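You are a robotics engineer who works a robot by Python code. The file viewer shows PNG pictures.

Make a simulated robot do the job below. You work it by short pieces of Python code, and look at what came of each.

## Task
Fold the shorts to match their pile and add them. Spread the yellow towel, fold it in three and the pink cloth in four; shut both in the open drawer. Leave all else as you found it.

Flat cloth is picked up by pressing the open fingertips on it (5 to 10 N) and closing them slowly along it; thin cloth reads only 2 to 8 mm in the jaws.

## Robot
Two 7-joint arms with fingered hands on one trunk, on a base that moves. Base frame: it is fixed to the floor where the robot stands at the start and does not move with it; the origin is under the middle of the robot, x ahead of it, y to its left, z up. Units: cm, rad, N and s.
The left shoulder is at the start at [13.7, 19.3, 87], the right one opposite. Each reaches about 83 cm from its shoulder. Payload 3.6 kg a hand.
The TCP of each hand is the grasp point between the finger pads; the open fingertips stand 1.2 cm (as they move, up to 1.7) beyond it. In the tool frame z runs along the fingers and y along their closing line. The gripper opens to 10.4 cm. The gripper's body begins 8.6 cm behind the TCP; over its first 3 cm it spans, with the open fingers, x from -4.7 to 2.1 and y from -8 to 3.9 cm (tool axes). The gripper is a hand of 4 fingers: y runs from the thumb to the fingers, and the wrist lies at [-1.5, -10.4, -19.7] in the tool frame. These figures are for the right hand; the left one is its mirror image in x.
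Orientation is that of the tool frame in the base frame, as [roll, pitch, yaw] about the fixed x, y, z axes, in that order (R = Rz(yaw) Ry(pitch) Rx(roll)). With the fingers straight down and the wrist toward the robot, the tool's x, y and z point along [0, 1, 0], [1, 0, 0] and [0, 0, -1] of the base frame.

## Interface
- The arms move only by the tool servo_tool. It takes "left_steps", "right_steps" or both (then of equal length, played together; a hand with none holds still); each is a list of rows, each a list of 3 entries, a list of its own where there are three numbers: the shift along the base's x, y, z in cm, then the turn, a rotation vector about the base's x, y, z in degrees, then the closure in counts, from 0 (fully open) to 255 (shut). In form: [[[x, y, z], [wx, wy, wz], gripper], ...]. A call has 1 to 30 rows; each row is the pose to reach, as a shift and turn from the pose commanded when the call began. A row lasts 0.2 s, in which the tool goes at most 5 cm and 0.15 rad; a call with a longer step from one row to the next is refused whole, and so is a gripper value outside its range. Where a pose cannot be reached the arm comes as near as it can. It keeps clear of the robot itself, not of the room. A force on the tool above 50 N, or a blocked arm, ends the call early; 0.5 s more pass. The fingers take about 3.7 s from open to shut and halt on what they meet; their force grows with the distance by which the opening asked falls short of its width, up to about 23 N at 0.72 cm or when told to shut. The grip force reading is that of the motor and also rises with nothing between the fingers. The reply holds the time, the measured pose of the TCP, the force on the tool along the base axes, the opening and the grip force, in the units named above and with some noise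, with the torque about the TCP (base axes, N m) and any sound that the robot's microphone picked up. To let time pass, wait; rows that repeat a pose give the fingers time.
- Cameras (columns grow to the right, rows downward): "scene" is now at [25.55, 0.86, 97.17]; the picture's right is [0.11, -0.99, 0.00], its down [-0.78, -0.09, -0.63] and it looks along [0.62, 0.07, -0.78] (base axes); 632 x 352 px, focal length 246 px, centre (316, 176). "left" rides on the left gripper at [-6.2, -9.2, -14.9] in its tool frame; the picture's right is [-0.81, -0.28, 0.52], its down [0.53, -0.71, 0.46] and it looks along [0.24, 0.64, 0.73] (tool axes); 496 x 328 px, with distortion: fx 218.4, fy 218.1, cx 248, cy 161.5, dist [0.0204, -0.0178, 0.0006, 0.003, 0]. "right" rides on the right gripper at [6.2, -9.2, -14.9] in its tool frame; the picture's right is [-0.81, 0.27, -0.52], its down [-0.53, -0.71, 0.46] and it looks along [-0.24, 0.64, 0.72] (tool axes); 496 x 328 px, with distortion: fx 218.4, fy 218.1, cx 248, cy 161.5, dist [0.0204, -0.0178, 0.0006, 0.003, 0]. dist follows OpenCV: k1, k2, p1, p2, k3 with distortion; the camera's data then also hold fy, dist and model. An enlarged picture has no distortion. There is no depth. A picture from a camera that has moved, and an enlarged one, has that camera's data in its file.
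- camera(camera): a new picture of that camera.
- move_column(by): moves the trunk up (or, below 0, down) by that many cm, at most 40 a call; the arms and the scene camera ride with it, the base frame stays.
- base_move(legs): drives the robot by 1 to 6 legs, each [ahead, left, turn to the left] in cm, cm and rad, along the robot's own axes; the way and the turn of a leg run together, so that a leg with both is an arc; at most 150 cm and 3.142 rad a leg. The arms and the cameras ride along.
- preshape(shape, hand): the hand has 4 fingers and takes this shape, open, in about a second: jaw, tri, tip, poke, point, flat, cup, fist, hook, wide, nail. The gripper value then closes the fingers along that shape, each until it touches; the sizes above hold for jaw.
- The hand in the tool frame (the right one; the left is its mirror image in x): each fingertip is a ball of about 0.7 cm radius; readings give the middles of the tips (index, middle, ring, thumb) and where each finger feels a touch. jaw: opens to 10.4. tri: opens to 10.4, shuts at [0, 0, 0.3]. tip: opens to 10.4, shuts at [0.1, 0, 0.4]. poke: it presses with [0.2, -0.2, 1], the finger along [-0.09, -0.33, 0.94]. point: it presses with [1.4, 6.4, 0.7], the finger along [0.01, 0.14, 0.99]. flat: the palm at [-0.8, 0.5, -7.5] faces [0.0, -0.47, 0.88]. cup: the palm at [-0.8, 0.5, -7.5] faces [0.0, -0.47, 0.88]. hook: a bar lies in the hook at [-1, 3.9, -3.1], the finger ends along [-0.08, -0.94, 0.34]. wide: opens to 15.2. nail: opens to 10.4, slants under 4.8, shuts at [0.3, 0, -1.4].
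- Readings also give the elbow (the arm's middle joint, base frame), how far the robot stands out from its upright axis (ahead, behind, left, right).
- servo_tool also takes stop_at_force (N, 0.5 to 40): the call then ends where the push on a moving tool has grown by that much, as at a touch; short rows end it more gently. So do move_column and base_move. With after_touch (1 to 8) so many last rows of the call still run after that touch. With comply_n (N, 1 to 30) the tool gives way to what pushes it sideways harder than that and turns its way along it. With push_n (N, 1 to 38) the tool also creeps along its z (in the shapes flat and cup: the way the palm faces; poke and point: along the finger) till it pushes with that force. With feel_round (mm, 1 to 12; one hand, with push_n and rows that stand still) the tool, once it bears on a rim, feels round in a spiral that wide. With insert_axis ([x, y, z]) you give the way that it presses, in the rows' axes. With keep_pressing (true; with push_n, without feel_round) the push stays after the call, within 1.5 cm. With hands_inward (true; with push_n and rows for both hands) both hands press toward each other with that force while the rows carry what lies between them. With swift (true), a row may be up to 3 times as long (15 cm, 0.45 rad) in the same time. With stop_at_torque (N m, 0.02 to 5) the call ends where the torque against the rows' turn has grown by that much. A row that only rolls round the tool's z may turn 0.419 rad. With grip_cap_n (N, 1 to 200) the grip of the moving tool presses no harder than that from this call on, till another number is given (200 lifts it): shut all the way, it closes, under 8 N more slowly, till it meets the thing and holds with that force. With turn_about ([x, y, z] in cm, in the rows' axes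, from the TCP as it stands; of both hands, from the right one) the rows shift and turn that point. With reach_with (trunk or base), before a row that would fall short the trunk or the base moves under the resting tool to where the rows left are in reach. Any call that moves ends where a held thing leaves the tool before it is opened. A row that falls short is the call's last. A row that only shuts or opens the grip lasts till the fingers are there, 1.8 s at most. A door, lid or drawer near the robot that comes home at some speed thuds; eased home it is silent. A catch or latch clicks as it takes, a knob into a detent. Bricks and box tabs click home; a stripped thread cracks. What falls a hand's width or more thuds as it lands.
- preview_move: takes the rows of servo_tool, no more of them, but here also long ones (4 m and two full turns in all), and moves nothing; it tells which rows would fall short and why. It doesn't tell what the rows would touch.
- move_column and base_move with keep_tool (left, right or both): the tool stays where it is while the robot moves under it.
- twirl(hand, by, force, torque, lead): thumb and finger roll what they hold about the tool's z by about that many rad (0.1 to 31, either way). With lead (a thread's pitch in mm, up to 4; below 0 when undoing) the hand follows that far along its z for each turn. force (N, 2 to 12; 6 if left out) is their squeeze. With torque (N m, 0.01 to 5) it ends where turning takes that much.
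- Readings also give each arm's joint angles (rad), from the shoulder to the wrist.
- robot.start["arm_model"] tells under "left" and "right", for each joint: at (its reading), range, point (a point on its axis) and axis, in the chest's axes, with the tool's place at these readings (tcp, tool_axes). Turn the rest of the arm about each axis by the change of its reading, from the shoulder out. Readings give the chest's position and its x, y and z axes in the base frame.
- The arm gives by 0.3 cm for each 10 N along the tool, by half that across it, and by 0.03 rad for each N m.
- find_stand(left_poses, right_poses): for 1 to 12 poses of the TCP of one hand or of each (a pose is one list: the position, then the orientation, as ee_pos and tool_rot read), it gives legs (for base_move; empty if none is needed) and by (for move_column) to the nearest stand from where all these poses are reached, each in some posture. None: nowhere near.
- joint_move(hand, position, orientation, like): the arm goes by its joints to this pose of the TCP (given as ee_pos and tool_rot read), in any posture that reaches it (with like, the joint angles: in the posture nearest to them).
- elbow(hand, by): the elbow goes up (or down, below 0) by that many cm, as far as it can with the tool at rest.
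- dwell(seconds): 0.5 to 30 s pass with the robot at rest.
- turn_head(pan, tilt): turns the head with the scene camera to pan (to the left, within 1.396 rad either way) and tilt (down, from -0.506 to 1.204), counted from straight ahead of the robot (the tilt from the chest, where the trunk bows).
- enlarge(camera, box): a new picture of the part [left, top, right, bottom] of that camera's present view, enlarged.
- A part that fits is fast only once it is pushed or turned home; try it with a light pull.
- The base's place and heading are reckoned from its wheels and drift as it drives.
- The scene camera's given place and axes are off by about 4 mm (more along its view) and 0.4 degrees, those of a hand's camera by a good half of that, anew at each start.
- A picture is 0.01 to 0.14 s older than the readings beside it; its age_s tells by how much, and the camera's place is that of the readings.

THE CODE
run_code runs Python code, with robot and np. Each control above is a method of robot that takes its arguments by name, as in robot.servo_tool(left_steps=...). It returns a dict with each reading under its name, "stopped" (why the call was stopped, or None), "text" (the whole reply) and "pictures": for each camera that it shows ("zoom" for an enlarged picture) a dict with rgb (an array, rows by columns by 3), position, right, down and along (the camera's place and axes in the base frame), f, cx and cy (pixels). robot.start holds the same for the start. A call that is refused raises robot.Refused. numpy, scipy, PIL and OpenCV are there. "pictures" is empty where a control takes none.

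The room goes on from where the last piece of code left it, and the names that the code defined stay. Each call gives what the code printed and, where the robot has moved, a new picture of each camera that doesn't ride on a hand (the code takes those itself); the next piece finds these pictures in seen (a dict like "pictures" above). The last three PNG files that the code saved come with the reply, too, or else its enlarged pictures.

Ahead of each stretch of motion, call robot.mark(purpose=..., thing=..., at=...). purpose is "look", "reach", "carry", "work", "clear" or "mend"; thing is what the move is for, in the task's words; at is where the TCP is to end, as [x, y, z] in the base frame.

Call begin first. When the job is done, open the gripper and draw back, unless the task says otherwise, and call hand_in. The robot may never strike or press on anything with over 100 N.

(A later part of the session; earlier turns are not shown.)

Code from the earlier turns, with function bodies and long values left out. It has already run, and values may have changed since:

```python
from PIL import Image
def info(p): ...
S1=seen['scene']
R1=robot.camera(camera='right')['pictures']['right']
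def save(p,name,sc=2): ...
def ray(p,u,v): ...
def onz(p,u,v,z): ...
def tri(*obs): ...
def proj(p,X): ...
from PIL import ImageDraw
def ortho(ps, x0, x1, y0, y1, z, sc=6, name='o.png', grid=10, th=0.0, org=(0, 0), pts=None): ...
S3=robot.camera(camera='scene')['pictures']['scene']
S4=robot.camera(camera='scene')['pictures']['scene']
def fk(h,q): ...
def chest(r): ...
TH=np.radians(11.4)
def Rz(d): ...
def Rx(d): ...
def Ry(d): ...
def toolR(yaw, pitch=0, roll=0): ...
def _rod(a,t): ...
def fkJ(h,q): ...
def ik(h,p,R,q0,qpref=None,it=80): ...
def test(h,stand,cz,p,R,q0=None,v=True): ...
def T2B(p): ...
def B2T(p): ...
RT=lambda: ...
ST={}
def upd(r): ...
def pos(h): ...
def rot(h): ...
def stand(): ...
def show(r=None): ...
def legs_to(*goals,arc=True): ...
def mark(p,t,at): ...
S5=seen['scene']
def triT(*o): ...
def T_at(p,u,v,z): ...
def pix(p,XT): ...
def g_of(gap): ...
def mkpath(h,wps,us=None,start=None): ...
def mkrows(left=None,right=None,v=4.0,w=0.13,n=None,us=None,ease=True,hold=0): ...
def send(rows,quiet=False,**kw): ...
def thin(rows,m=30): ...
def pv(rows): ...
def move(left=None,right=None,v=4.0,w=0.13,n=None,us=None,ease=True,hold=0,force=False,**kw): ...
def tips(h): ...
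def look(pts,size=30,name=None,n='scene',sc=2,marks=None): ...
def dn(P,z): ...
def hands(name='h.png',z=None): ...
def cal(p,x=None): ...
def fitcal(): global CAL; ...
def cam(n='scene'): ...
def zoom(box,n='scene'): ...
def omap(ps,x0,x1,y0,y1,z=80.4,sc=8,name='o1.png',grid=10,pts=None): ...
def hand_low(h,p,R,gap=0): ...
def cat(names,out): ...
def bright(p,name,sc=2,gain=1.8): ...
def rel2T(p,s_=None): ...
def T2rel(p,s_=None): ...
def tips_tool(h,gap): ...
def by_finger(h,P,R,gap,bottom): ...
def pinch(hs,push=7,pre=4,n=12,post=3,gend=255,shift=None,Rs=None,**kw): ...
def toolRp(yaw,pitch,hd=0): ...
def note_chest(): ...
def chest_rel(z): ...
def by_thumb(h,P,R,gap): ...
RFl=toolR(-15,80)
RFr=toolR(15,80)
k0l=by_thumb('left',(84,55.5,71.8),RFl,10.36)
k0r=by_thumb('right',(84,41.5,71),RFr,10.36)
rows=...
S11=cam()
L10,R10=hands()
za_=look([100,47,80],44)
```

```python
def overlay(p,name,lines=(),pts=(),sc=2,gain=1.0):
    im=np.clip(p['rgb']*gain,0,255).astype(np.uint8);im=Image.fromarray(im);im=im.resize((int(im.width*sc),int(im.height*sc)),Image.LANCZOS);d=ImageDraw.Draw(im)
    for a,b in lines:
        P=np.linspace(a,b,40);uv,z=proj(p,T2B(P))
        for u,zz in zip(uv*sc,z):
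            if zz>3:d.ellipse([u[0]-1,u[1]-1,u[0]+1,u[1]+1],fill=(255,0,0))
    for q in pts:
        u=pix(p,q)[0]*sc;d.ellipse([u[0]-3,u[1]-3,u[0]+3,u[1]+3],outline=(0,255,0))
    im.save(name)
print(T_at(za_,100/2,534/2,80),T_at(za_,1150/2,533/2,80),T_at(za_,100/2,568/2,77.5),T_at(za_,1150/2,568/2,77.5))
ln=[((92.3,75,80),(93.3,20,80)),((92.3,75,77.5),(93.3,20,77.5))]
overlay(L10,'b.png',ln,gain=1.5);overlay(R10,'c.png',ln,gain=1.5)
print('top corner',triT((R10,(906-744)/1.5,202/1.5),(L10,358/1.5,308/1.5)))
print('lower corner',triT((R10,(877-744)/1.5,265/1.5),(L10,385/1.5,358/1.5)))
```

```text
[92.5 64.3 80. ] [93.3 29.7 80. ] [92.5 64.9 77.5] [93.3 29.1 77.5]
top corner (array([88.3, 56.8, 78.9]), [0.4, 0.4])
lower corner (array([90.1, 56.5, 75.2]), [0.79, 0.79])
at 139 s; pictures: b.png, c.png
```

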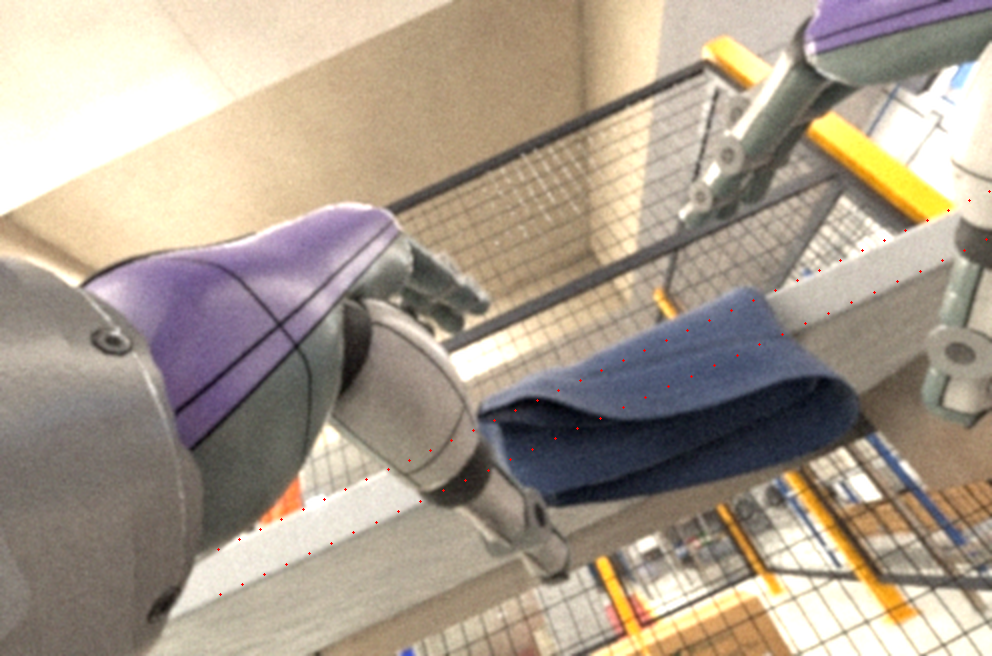

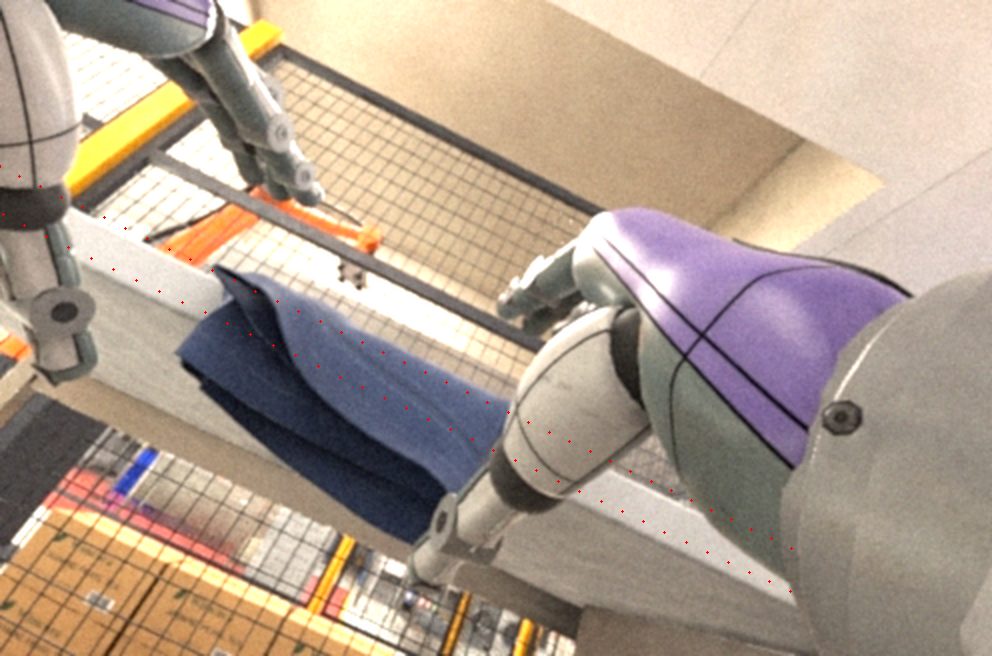

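```python
def scoop(h,y,R,pts): return [(by_thumb(h,(x,y,z),R,gp_),R,g_of(gp_) if gp_>0.9 else 255) for x,z,gp_ in pts]
wl=scoop('left',54.0,RFl,[(94,72,10.36),(93.2,74.5,8),(91.2,76.3,6.3),(91.0,79.9,2.6),(91.0,80.3,.7)])
wr=scoop('right',43.3,RFr,[(94,71.3,10.36),(93.0,74.0,8),(90.7,76.0,6.3),(89.7,79.8,2.6),(89.5,80.3,.7)])
mark('reach','shorts',wl[-1][0])
rows=mkrows(left=wl,right=wr,us=[.22,.4,.55,.82,1],n=26,ease=False,hold=2)
if pv(rows): r=send(rows)
S11=cam();L10,R10=hands()
za_=look([96,47,80],40);bright(za_,'a.png',gain=1.4)
```

```text
28 rows: every row is in reach
stopped: None | t 145.0
left T [90.9 54.  81.5] F [ 0.2  0.5 -0.1] gap 1.01 grip 0.1 elb [50. 66. 93.] q [ 0.09  0.05 -0.22  1.24 -0.03  1.08  0.02]
right T [89.4 43.3 81.5] F [0.3 1.3 0.1] gap 0.8 grip 0.0 elb [63. 17. 96.] q [ 0.64  0.4  -1.57  1.23 -1.88 -1.53  2.42]
stand [49.7 45.6 -0.5] chest z 124.87
  > left_mean force: [0.15, 0.49, -0.13]
  > right_mean force: [0.12, 1.15, -0.01]
  > left joints allow a turn about the tool's z of: [1.92, -0.175]
  > right joints allow a turn about the tool's z of: [0.873, -1.745]
at 147 s; pictures: scene, h.png, a.png
```

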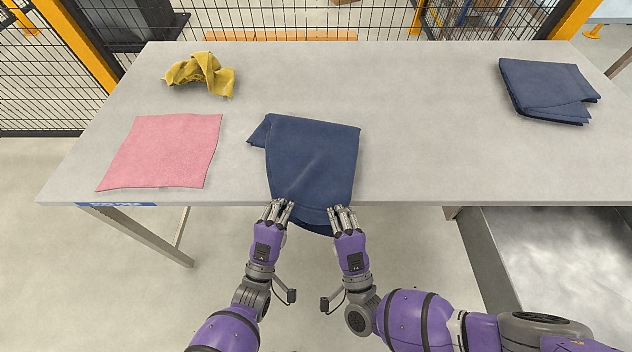

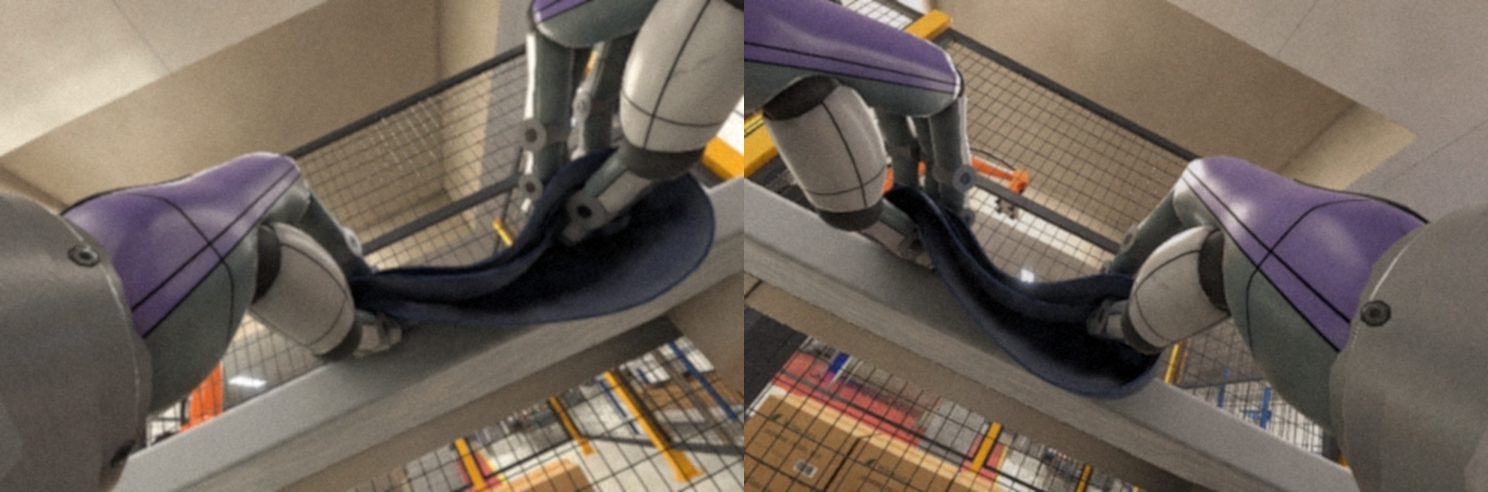

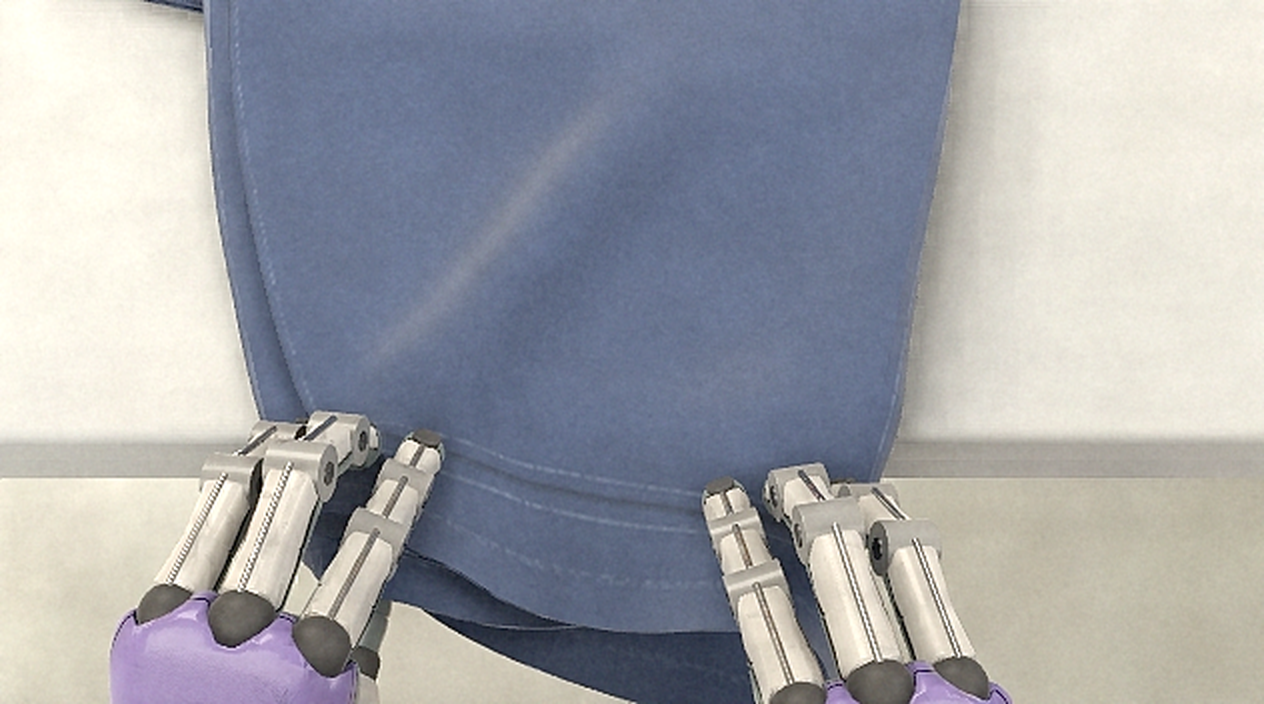

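```python
bright(zoom([220,60,496,260],'left'),'c.png',gain=1.8);bright(zoom([50,90,300,280],'right'),'b.png',gain=1.8)
print(ST['left_fingertips'],ST['right_fingertips'])
```

```text
[[-0.62, 0.54, 0.4], [1.11, 1.32, 0.39], [2.71, 1.06, 0.09], [-0.06, -1.6, 0.3]] [[0.63, 0.88, 0.5], [-1.12, 1.19, 0.45], [-2.8, 1.28, -0.01], [0.06, -1.57, 0.42]]
at 147 s; pictures: c.png, b.png
```

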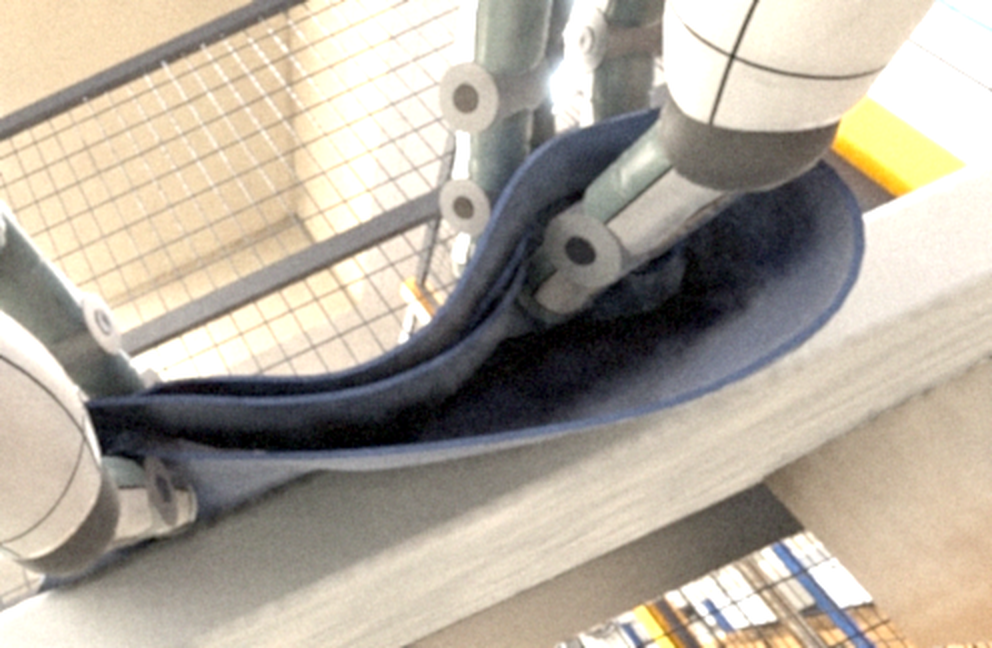

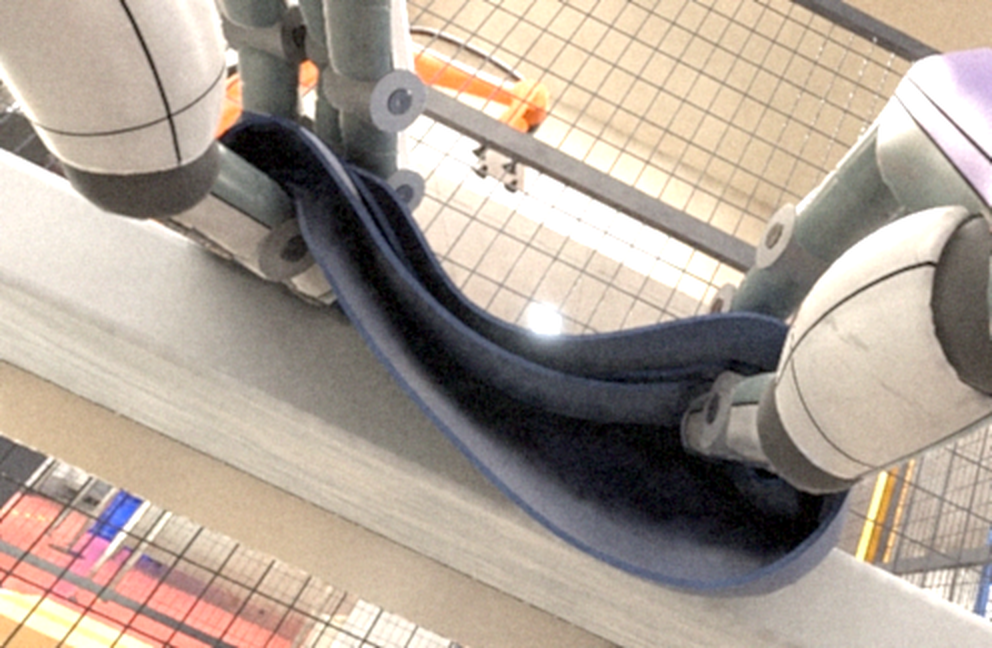

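```python
mark('carry','shorts',[104,48.6,130])
r=move(left=[((91.2,54,83.5),toolR(-15,78)),((99,54,96),toolR(-15,62)),((105,54,113),toolR(-15,48)),((105,54,130),toolR(-15,40))],right=[((90,43.3,83.5),toolR(15,78)),((98.6,43.2,96),toolR(15,62)),((105,43.2,113),toolR(15,48)),((105,43.2,130),toolR(15,40))],v=3.2,us=[.06,.33,.66,1])
upd(robot.turn_head(pan=0.03,tilt=0.72))
S11=cam();L10,R10=hands();show()
```

```text
19 rows: every row is in reach
stopped: None | t 150.8
left T [105.  54. 130.] F [ 0.2  0.3 -2.1] gap 0.0 grip 23.4 elb [ 83.  71. 111.] q [ 1.41  0.22 -0.3   2.15  0.35 -1.71  0.37]
right T [105.   43.2 130. ] F [-0.1 -0.1 -0.6] gap 0.0 grip 22.8 elb [ 82.  12. 123.] q [ 1.84  0.57 -0.96  2.1   0.57 -1.45  1.  ]
stand [49.7 45.6 -0.5] chest z 124.93
  > left joints allow a turn about the tool's z of: [3.84, -1.047]
  > right joints allow a turn about the tool's z of: [1.92, -3.84]
left T [105.1  54.  129.9] F [ 0.2  0.2 -2.1] gap 0.0 grip 23.4 elb [ 83.  71. 111.] q [ 1.41  0.22 -0.3   2.15  0.35 -1.71  0.37]
right T [105.   43.2 130. ] F [ 0.3 -0.2 -0.6] gap 0.0 grip 23.1 elb [ 82.  12. 123.] q [ 1.84  0.57 -0.96  2.1   0.56 -1.45  1.  ]
stand [49.7 45.6 -0.5] chest z 124.93
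at 154 s; pictures: scene, h.png
```

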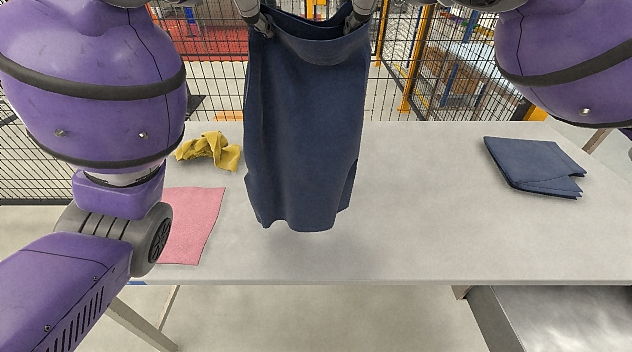

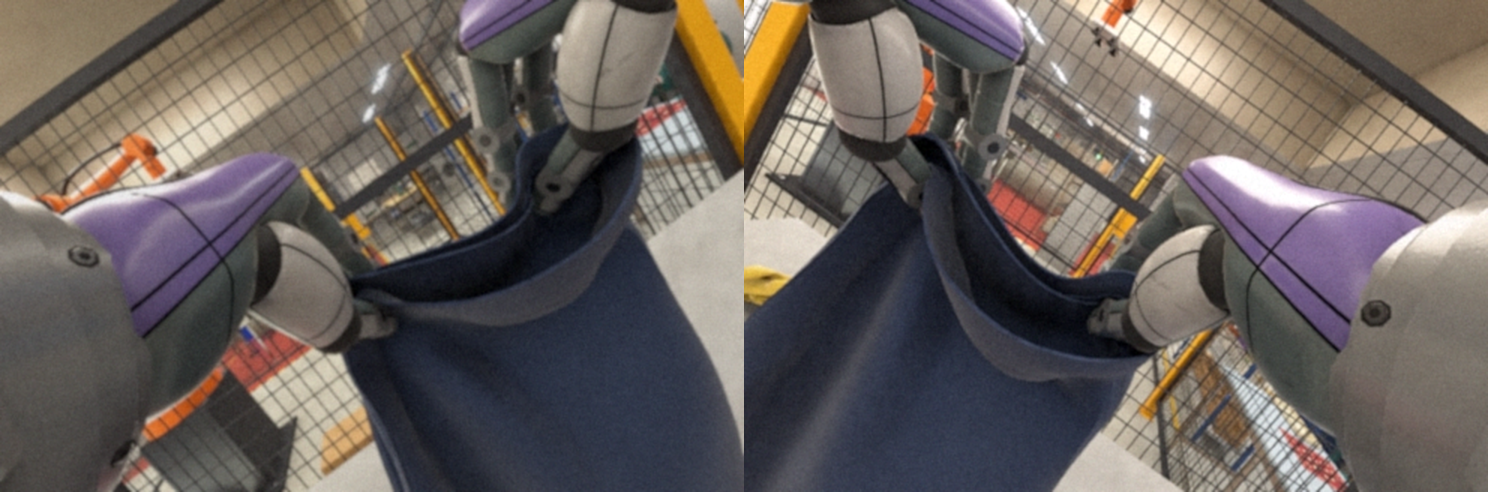

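```python
print(ST['left_fingertips'],ST['right_fingertips'])
za_=zoom([220,130,400,245]);bright(za_,'a.png',gain=1.7)
zb_=zoom([200,0,420,130]);bright(zb_,'b.png',gain=1.7)
print(T_at(S11,300,232,86),T_at(S11,264,228,86),T_at(S11,350,207,86))
```

```text
[[-0.71, 0.28, 0.34], [1.06, 0.15, 0.31], [2.82, 0.0, 0.11], [-0.1, -1.15, 0.29]] [[0.72, 0.52, 0.49], [-1.08, 0.49, 0.38], [-2.78, -0.16, 0.12], [-0.06, -0.83, 0.39]]
[102.   51.7  86. ] [103.   60.8  86. ] [110.5  38.6  86. ]
at 155 s; pictures: a.png, b.png
```

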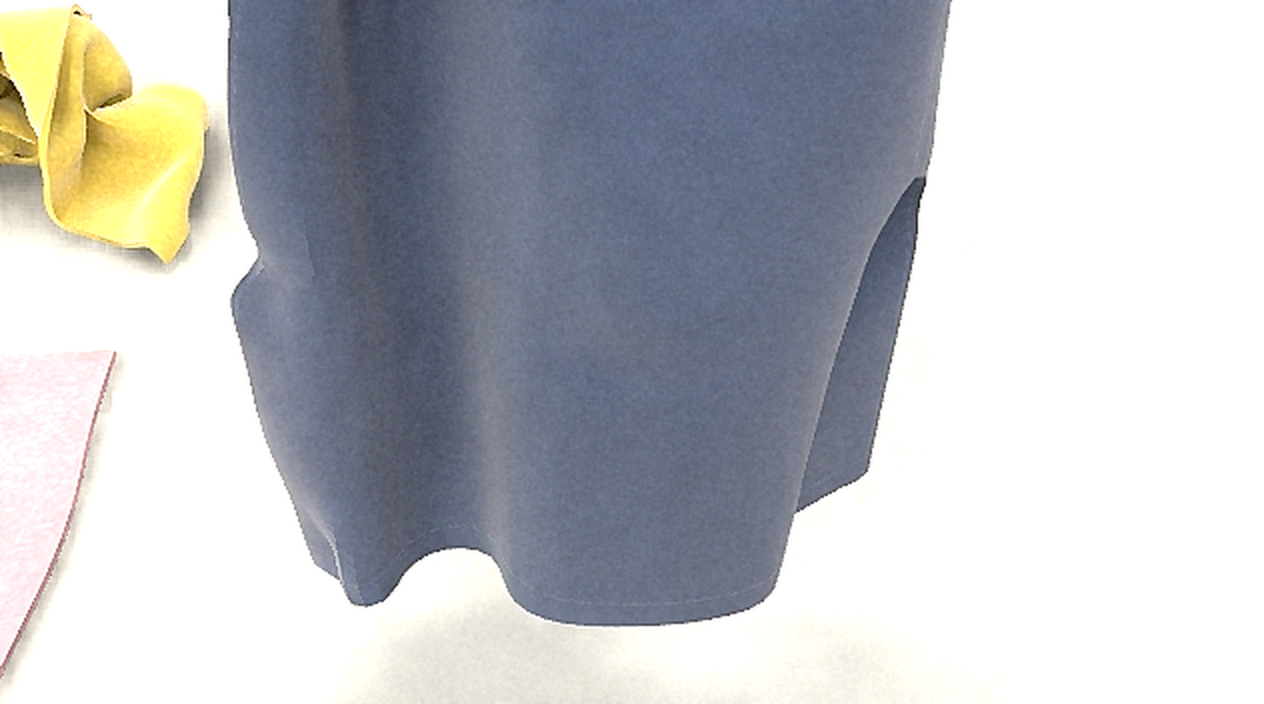

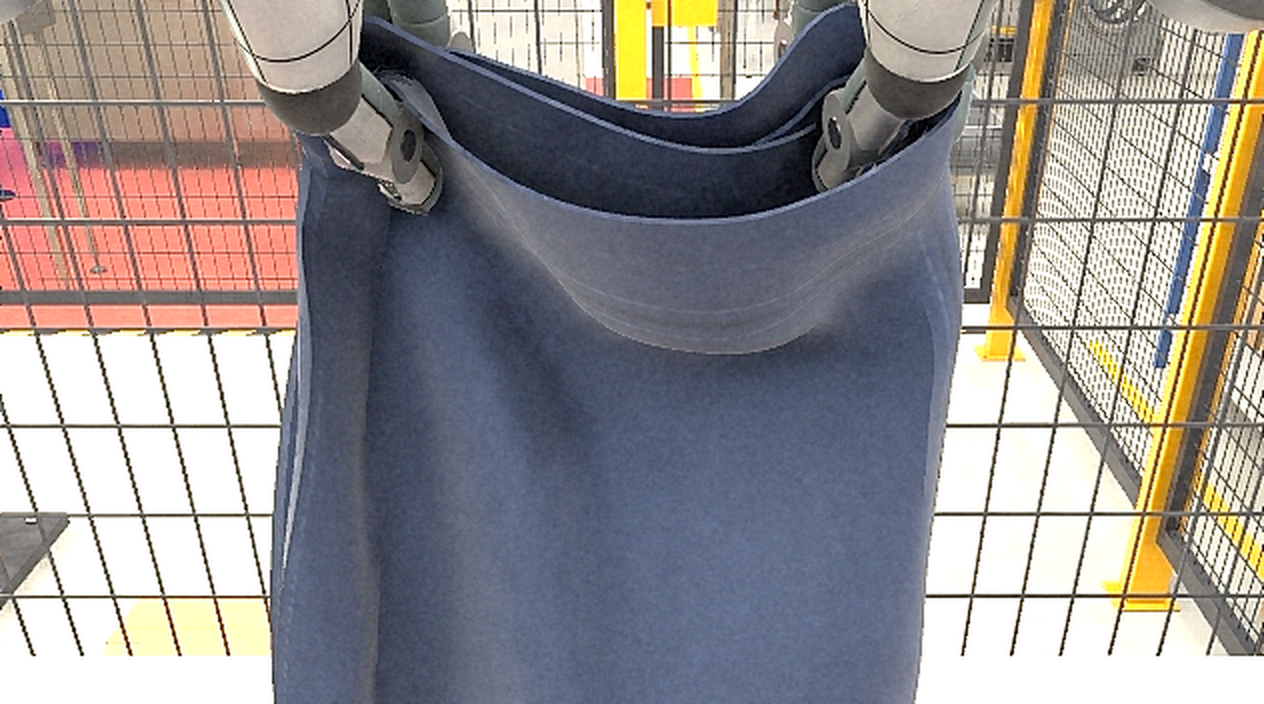

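```python
S5c=cal(S5);S1c=cal(S1);S4c=cal(S4);S3c=cal(S3)
print('post base',T_at(S5c,539,56.5,0))
print('table2 leg',T_at(S4c,200,80,0),T_at(S5c,563,80,30))
print('table2 corner',triT((S1c,434,81),(R1,726/2,150/2)),triT((S1c,434,81),(S5c,617,26)))
print('blue wall foot',T_at(S4c,315,0,0),T_at(S4c,372,12,0),T_at(S1c,632,178,0),T_at(S1c,480,105,0))
print('pallet',T_at(S4c,384,246,14),T_at(S4c,445,106,14))
save(S1,'a.png');save(S5,'b.png')
```

```text
post base [ 338.2 -238.4   -0. ]
table2 leg [ 194.3 -121.4    0. ] [ 230.3 -163.1   30. ]
table2 corner (array([ 178.8, -118.8,   82.1]), [0.68, 0.68]) (array([ 199.1, -132.8,   77.3]), [0.03, 0.03])
blue wall foot [ 194.3 -315.6    0. ] [ 119.2 -317.9   -0. ] [ 140.6 -310.9    0. ] [ 337.4 -321.9   -0. ]
pallet [  7.7 -57.   14. ] [   7.1 -169.    14. ]
at 155 s; pictures: a.png, b.png
```

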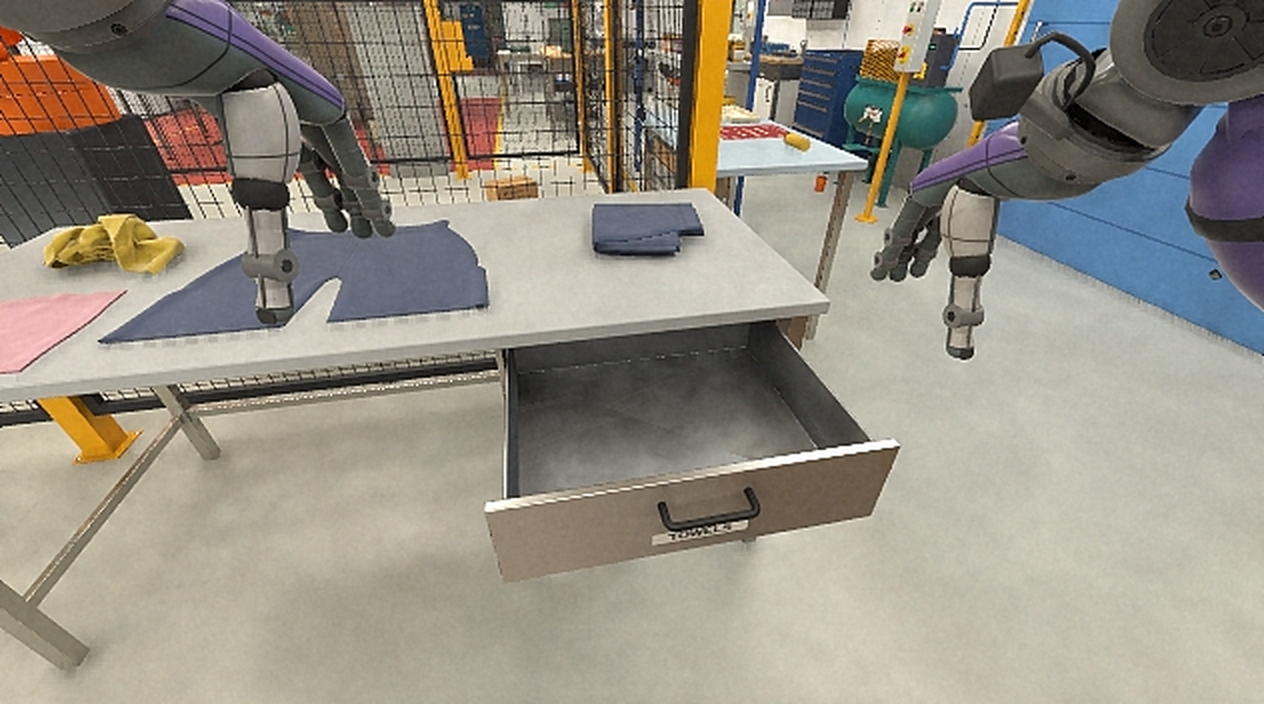

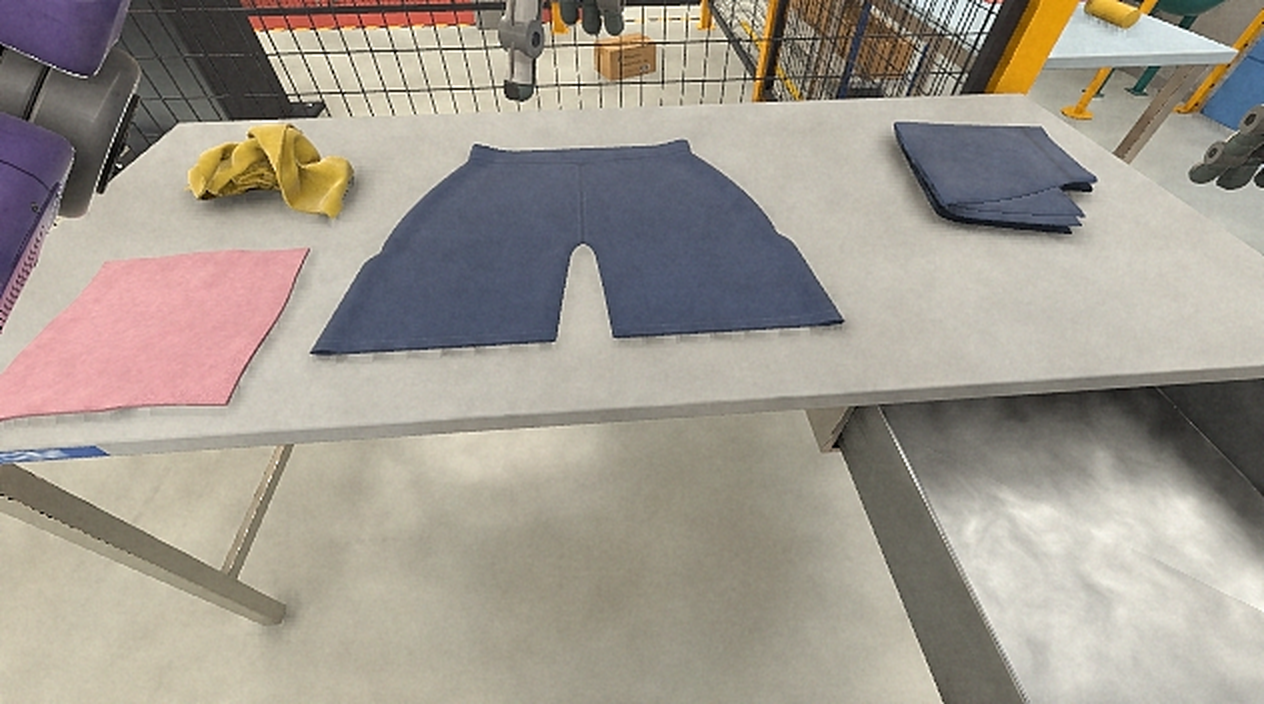

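```python
mark('carry','shorts',[92,-85,135])
r=upd(robot.move_column(by=5));show(r);note_chest();print(ST['stands out'])
L=legs_to((37,22,0),(37,-20,0));print(L)
r=upd(robot.base_move(legs=L));show(r)
upd(robot.turn_head(pan=-0.5,tilt=1.0))
S12=cam();print(ST['stands out'])
```

```text
stopped: None | t 156.4
left T [105.2  54.  134.8] F [ 0.2  0.2 -1.9] gap 0.0 grip 22.6 elb [ 80.  71. 117.] q [ 1.24  0.22 -0.31  2.04  0.34 -1.6   0.34]
right T [105.2  43.2 134.8] F [0.1 0.3 0. ] gap 0.0 grip 22.7 elb [ 81.  18. 122.] q [ 1.41  0.34 -0.65  1.99  0.39 -1.51  0.66]
stand [49.7 45.6 -0.5] chest z 130.15
[(88.42, 12.57, 44.66), (113.67, 6.34, 31.08), (np.float64(124.95), np.float64(3.14157591445635), np.float64(20.591330011941)), (np.float64(130.15), np.float64(0.2987617479131107), np.float64(11.145431407347644))]
[58.0, 26.0, 32.0, 35.0]
[[-12.61, -23.62, 0.009], [0.0, -42.0, 0.0]]
stopped: None | t 163.2
left T [ 93.2  -6.5 134.9] F [ 0.   0.2 -2. ] gap 0.0 grip 22.9 elb [ 67.   9. 117.] q [ 1.24  0.22 -0.31  2.05  0.34 -1.6   0.34]
right T [ 93.7 -17.3 135. ] F [0.1 0.9 0. ] gap 0.0 grip 23.3 elb [ 71. -44. 122.] q [ 1.42  0.34 -0.65  1.99  0.4  -1.51  0.66]
stand [ 38.5 -16.6   2.4] chest z 130.15
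[57.0, 26.0, 32.0, 35.0]
at 166 s; pictures: scene
```

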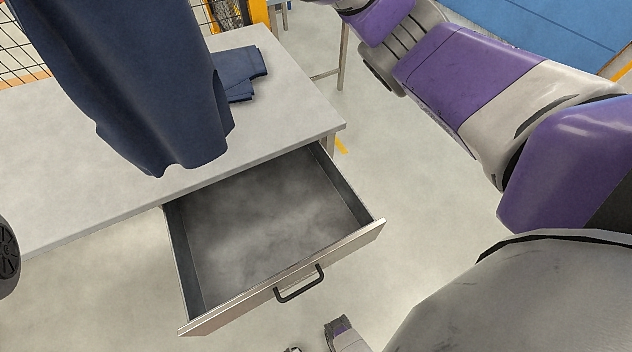

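```python
print('drawer front top L,R',T_at(S12,179,334,76.7),T_at(S12,386,222,76.7),'table corner',T_at(S12,346,124,80),'far corner',T_at(S12,263,23,80))
print('start est',T_at(S3c,239,75,76.7),T_at(S3c,467,40,76.7),T_at(S4c,183,51,80))
print('handle',T_at(S12,300,289,72.5),'knee',T_at(S12,337,318,45))
omap([S12],20,200,-140,40,z=76.7,sc=4,grid=10)
```

```text
drawer front top L,R [60.7  7.2 76.7] [ 62.1 -48.   76.7] table corner [ 96.1 -54.7  80. ] far corner [171.7 -52.4  80. ]
start est [61.   6.5 76.7] [ 60.7 -49.2  76.7] [ 94.3 -57.1  80. ]
handle [ 57.9 -20.1  72.5] knee [ 48.5 -27.6  45. ]
at 166 s; pictures: o1.png
```

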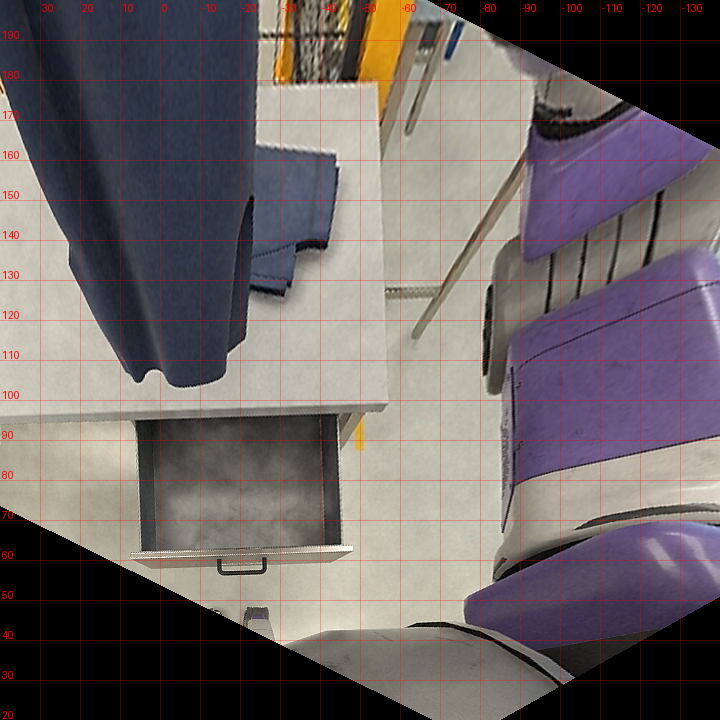

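```python
mark('carry','shorts',[120,-58,135])
L=legs_to((42,-84,2.4),(78,-100,35));print(L)
r=upd(robot.base_move(legs=L));show(r)
upd(robot.turn_head(pan=-0.15,tilt=0.75))
S13=cam();print(ST['stands out'])
save(S13,'a.png')
```

```text
[[0.66, -67.47, 0.0009], [29.36, -27.06, 0.569]]
stopped: None | t 174.5
left T [117.2 -60.7 135. ] F [-0.4  0.3 -1.9] gap 0.0 grip 22.6 elb [ 87. -61. 117.] q [ 1.24  0.22 -0.31  2.04  0.34 -1.6   0.34]
right T [123.2 -69.7 135.1] F [-0.4  0.6 -0.1] gap 0.0 grip 23.0 elb [ 117. -104.  122.] q [ 1.42  0.34 -0.65  1.99  0.4  -1.51  0.66]
stand [ 76.3 -98.2  33.7] chest z 130.15
[57.0, 26.0, 32.0, 35.0]
at 177 s; pictures: scene, a.png
```

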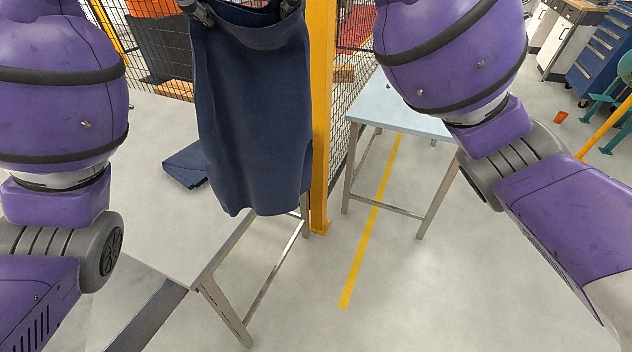

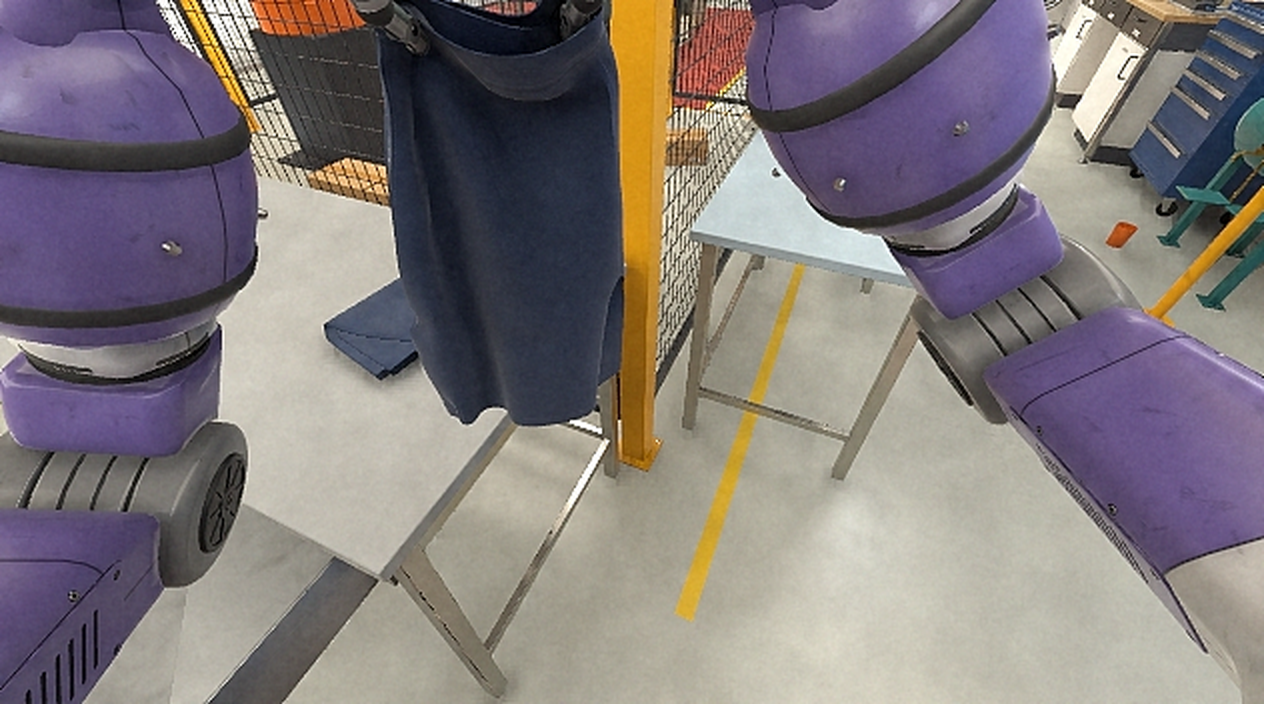

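```python
print('post foot',T_at(S13,622/2,460/2,0),T_at(S13,645/2,466/2,0),T_at(S13,655/2,440/2,0))
print('table2 legs',T_at(S13,688/2,428/2,0),T_at(S13,838/2,478/2,0),'corner',T_at(S13,690/2,234/2,78))
print('table corner',T_at(S13,385/2,574/2,80),'edge',T_at(S13,510/2,422/2,80),'legs',T_at(S13,498/2,695/2,0),T_at(S13,611/2,476/2,0))
print('pile near-left',T_at(S13,324/2,326/2,83.3),'hem',T_at(S13,381/2,378/2,80.7))
```

```text
post foot [172.2 -47.5   0. ] [173.4 -55.6   0. ] [184.7 -54.3   0. ]
table2 legs [194.7 -63.    0. ] [ 196.3 -115.2    0. ] corner [193.5 -57.9  78. ]
table corner [ 95.9 -53.7  80. ] edge [122.4 -53.6  80. ] legs [ 98.9 -50.1   0. ] [165.  -46.9   0. ]
pile near-left [124.5 -11.   83.3] hem [120.5 -28.1  80.7]
at 177 s; pictures: none, as the robot has not moved
```

```python
mark('carry','shorts',[130.6,-28,135])
L=legs_to((122,-83,78));print(L)
r=upd(robot.base_move(legs=L));show(r)
upd(robot.turn_head(pan=-0.08,tilt=0.85))
S14=cam();print(ST['stands out'])
save(S14,'a.png')
```

```text
[[39.19, -30.05, 0.7723]]
stopped: None | t 181.2
left T [124.6 -28.4 134.9] F [-0.1  0.3 -2. ] gap 0.0 grip 22.3 elb [103. -50. 117.] q [ 1.24  0.22 -0.31  2.04  0.34 -1.6   0.34]
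right T [135.2 -30.7 135. ] F [-0.   0.3 -0.2] gap 0.0 grip 23.5 elb [155. -60. 122.] q [ 1.42  0.34 -0.65  1.99  0.4  -1.51  0.66]
stand [121.1 -84.   77.8] chest z 130.15
[57.0, 26.0, 32.0, 35.0]
at 183 s; pictures: scene, a.png
```

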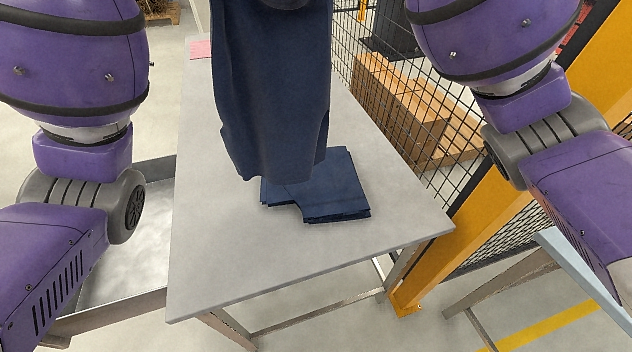

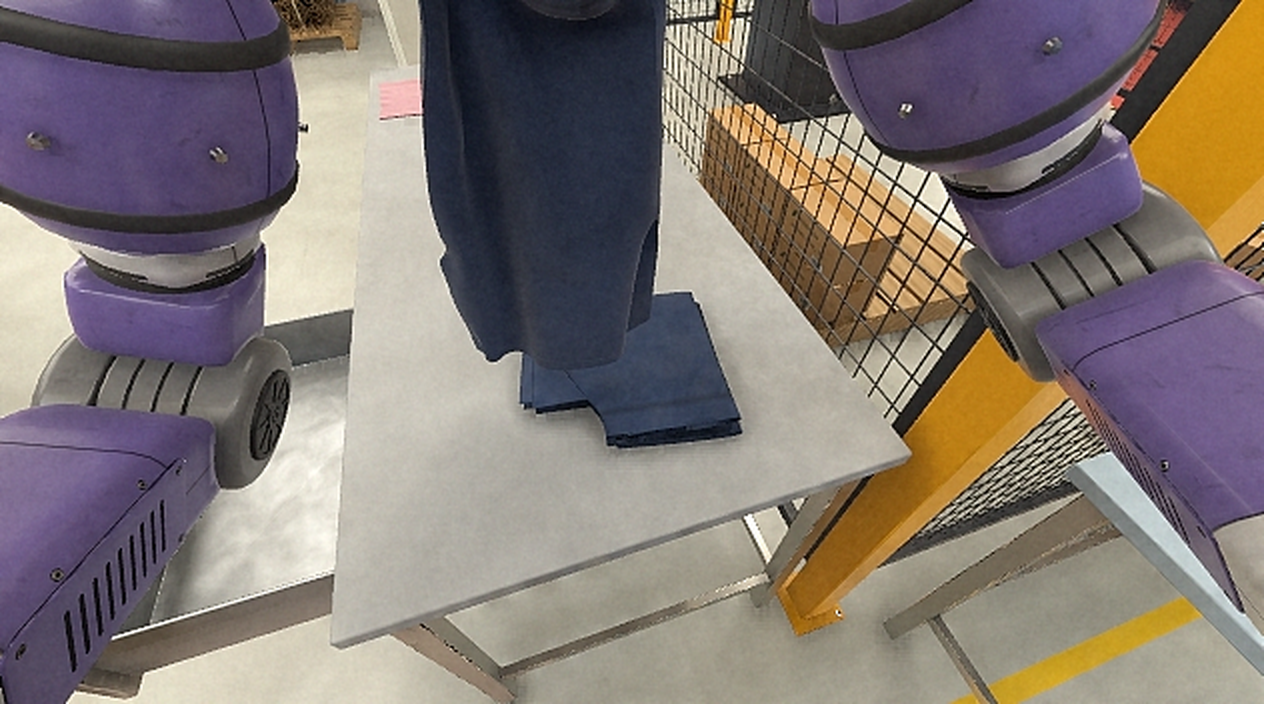

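```python
za_=zoom([245,135,395,230]);bright(za_,'a.png',gain=1.7)
ortho([S14,za_],-65,5,-185,-85,83.0,sc=10,name='o1.png',grid=5,th=TH+np.pi/2)
print('table corners',T_at(S14,331/2,643/2,80),T_at(S14,910/2,452/2,80),'post',T_at(S14,779/2,597/2,0),T_at(S14,797/2,636/2,0))
```

```text
table corners [ 95.1 -53.3  80. ] [170.6 -51.3  80. ] post [171. -49.   0.] [171.  -58.5   0. ]
at 183 s; pictures: a.png, o1.png
```

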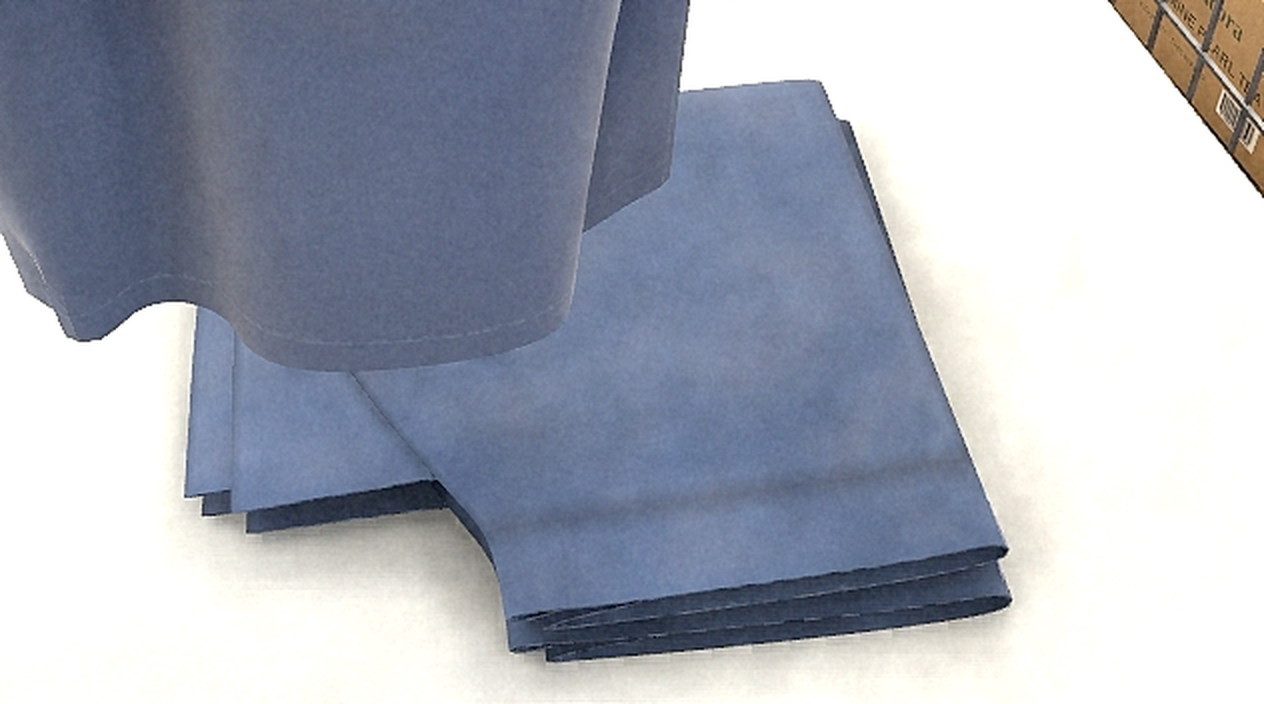

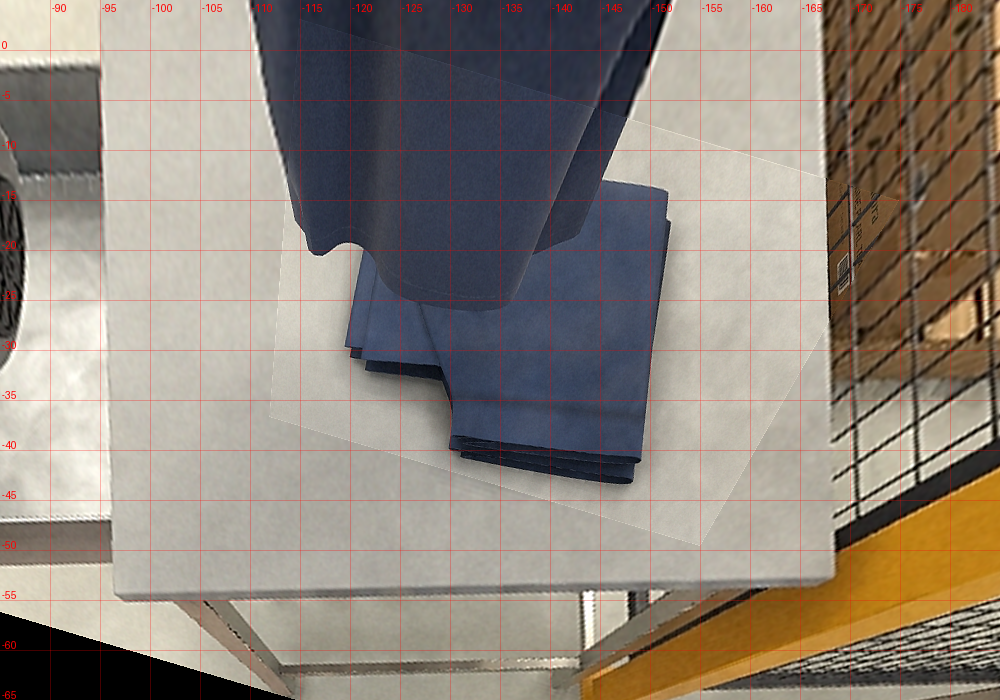

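```python
PH=83.3;PO=np.array([149.0,-41.0,0])
def P2T(p): return Rz(PH)@np.array(p,float)+PO
def T2P(p): return (np.array(p,float)-PO)@Rz(PH)
print(T2P(pos('left')).round(1),T2P(pos('right')).round(1),T2rel(P2T((0,10,83))).round(1))
def pair(u,z,pitch,vl=16,vr=4,dz=0,g=None,du=0): return (P2T((u+du/2,vl,z-dz/2)),toolR(PH-15,pitch),g),(P2T((u-du/2,vr,z+dz/2)),toolR(PH+15,pitch),g)
def pairs(L): return dict(left=[x[0] for x in L],right=[x[1] for x in L])
seq=[pair(3,130,35),pair(12,124,38),pair(28,108,30),pair(5,87,45)]
pv(mkrows(**pairs(seq)))
for u0 in(1,-1,-3): pv(mkrows(**pairs([pair(u0,129,30)])))
ql,qr=np.array(ST['left_joint angles']),np.array(ST['right_joint angles'])
for a,b in seq:
    ql,_,_=test('left',stand(),130.15,a[0],a[1],ql);qr,_,P=test('right',stand(),130.15,b[0],b[1],qr);print('   r elbow T',P[3].round(0))
```

```text
[  9.6  25.7 134.9] [  8.6  14.9 135. ] [47.  -8.2 83. ]
23 rows: every row is in reach
6 rows: every row is in reach
6 rows: every row is in reach
7 rows: every row is in reach
left [133. -36. 130.] err 0.1 q [ 1.4   0.22 -0.81  2.14  0.23 -1.82  0.86] marg 0.19 j6 elb [ 32.  24. 121.] wr [ 30.   3. 140.]
right [145. -38. 130.] err 0.0 q [ 1.25  0.85 -0.53  2.22  0.82 -1.3   0.65] marg 0.30 j4 elb [ 22. -42. 121.] wr [ 32. -22. 140.]
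   r elbow T [167. -71. 121.]
left [135. -27. 124.] err 0.0 q [ 1.22  0.25 -0.79  1.91  0.08 -1.41  0.77] marg 0.59 j6 elb [ 30.  25. 115.] wr [ 39.   4. 133.]
right [146. -29. 124.] err 0.0 q [ 1.14  0.72 -0.61  1.94  0.64 -1.01  0.51] marg 0.58 j4 elb [ 24. -39. 117.] wr [ 41. -22. 133.]
   r elbow T [164. -69. 117.]
left [136. -11. 108.] err 0.1 q [ 1.26  0.05 -0.76  0.93  0.12 -0.71  0.61] marg 0.45 j2 elb [ 31.  19. 116.] wr [ 56.   5. 120.]
right [148. -13. 108.] err 0.1 q [ 1.27  0.29 -0.71  0.88  0.83 -0.56 -0.08] marg 0.69 j2 elb [ 30. -26. 117.] wr [ 58. -19. 120.]
   r elbow T [153. -60. 117.]
left [134. -34.  87.] err 0.2 q [ 0.57  0.3  -1.13  1.46 -1.07 -0.83  1.7 ] marg 0.70 j2 elb [ 15.  26. 102.] wr [31.  3. 94.]
right [146. -36.  87.] err 0.1 q [ 0.25  0.43 -0.41  1.51  0.22  0.03  0.2 ] marg 0.83 j2 elb [  6. -31. 101.] wr [ 33. -23.  94.]
   r elbow T [153. -84. 101.]
at 183 s; pictures: scene
```

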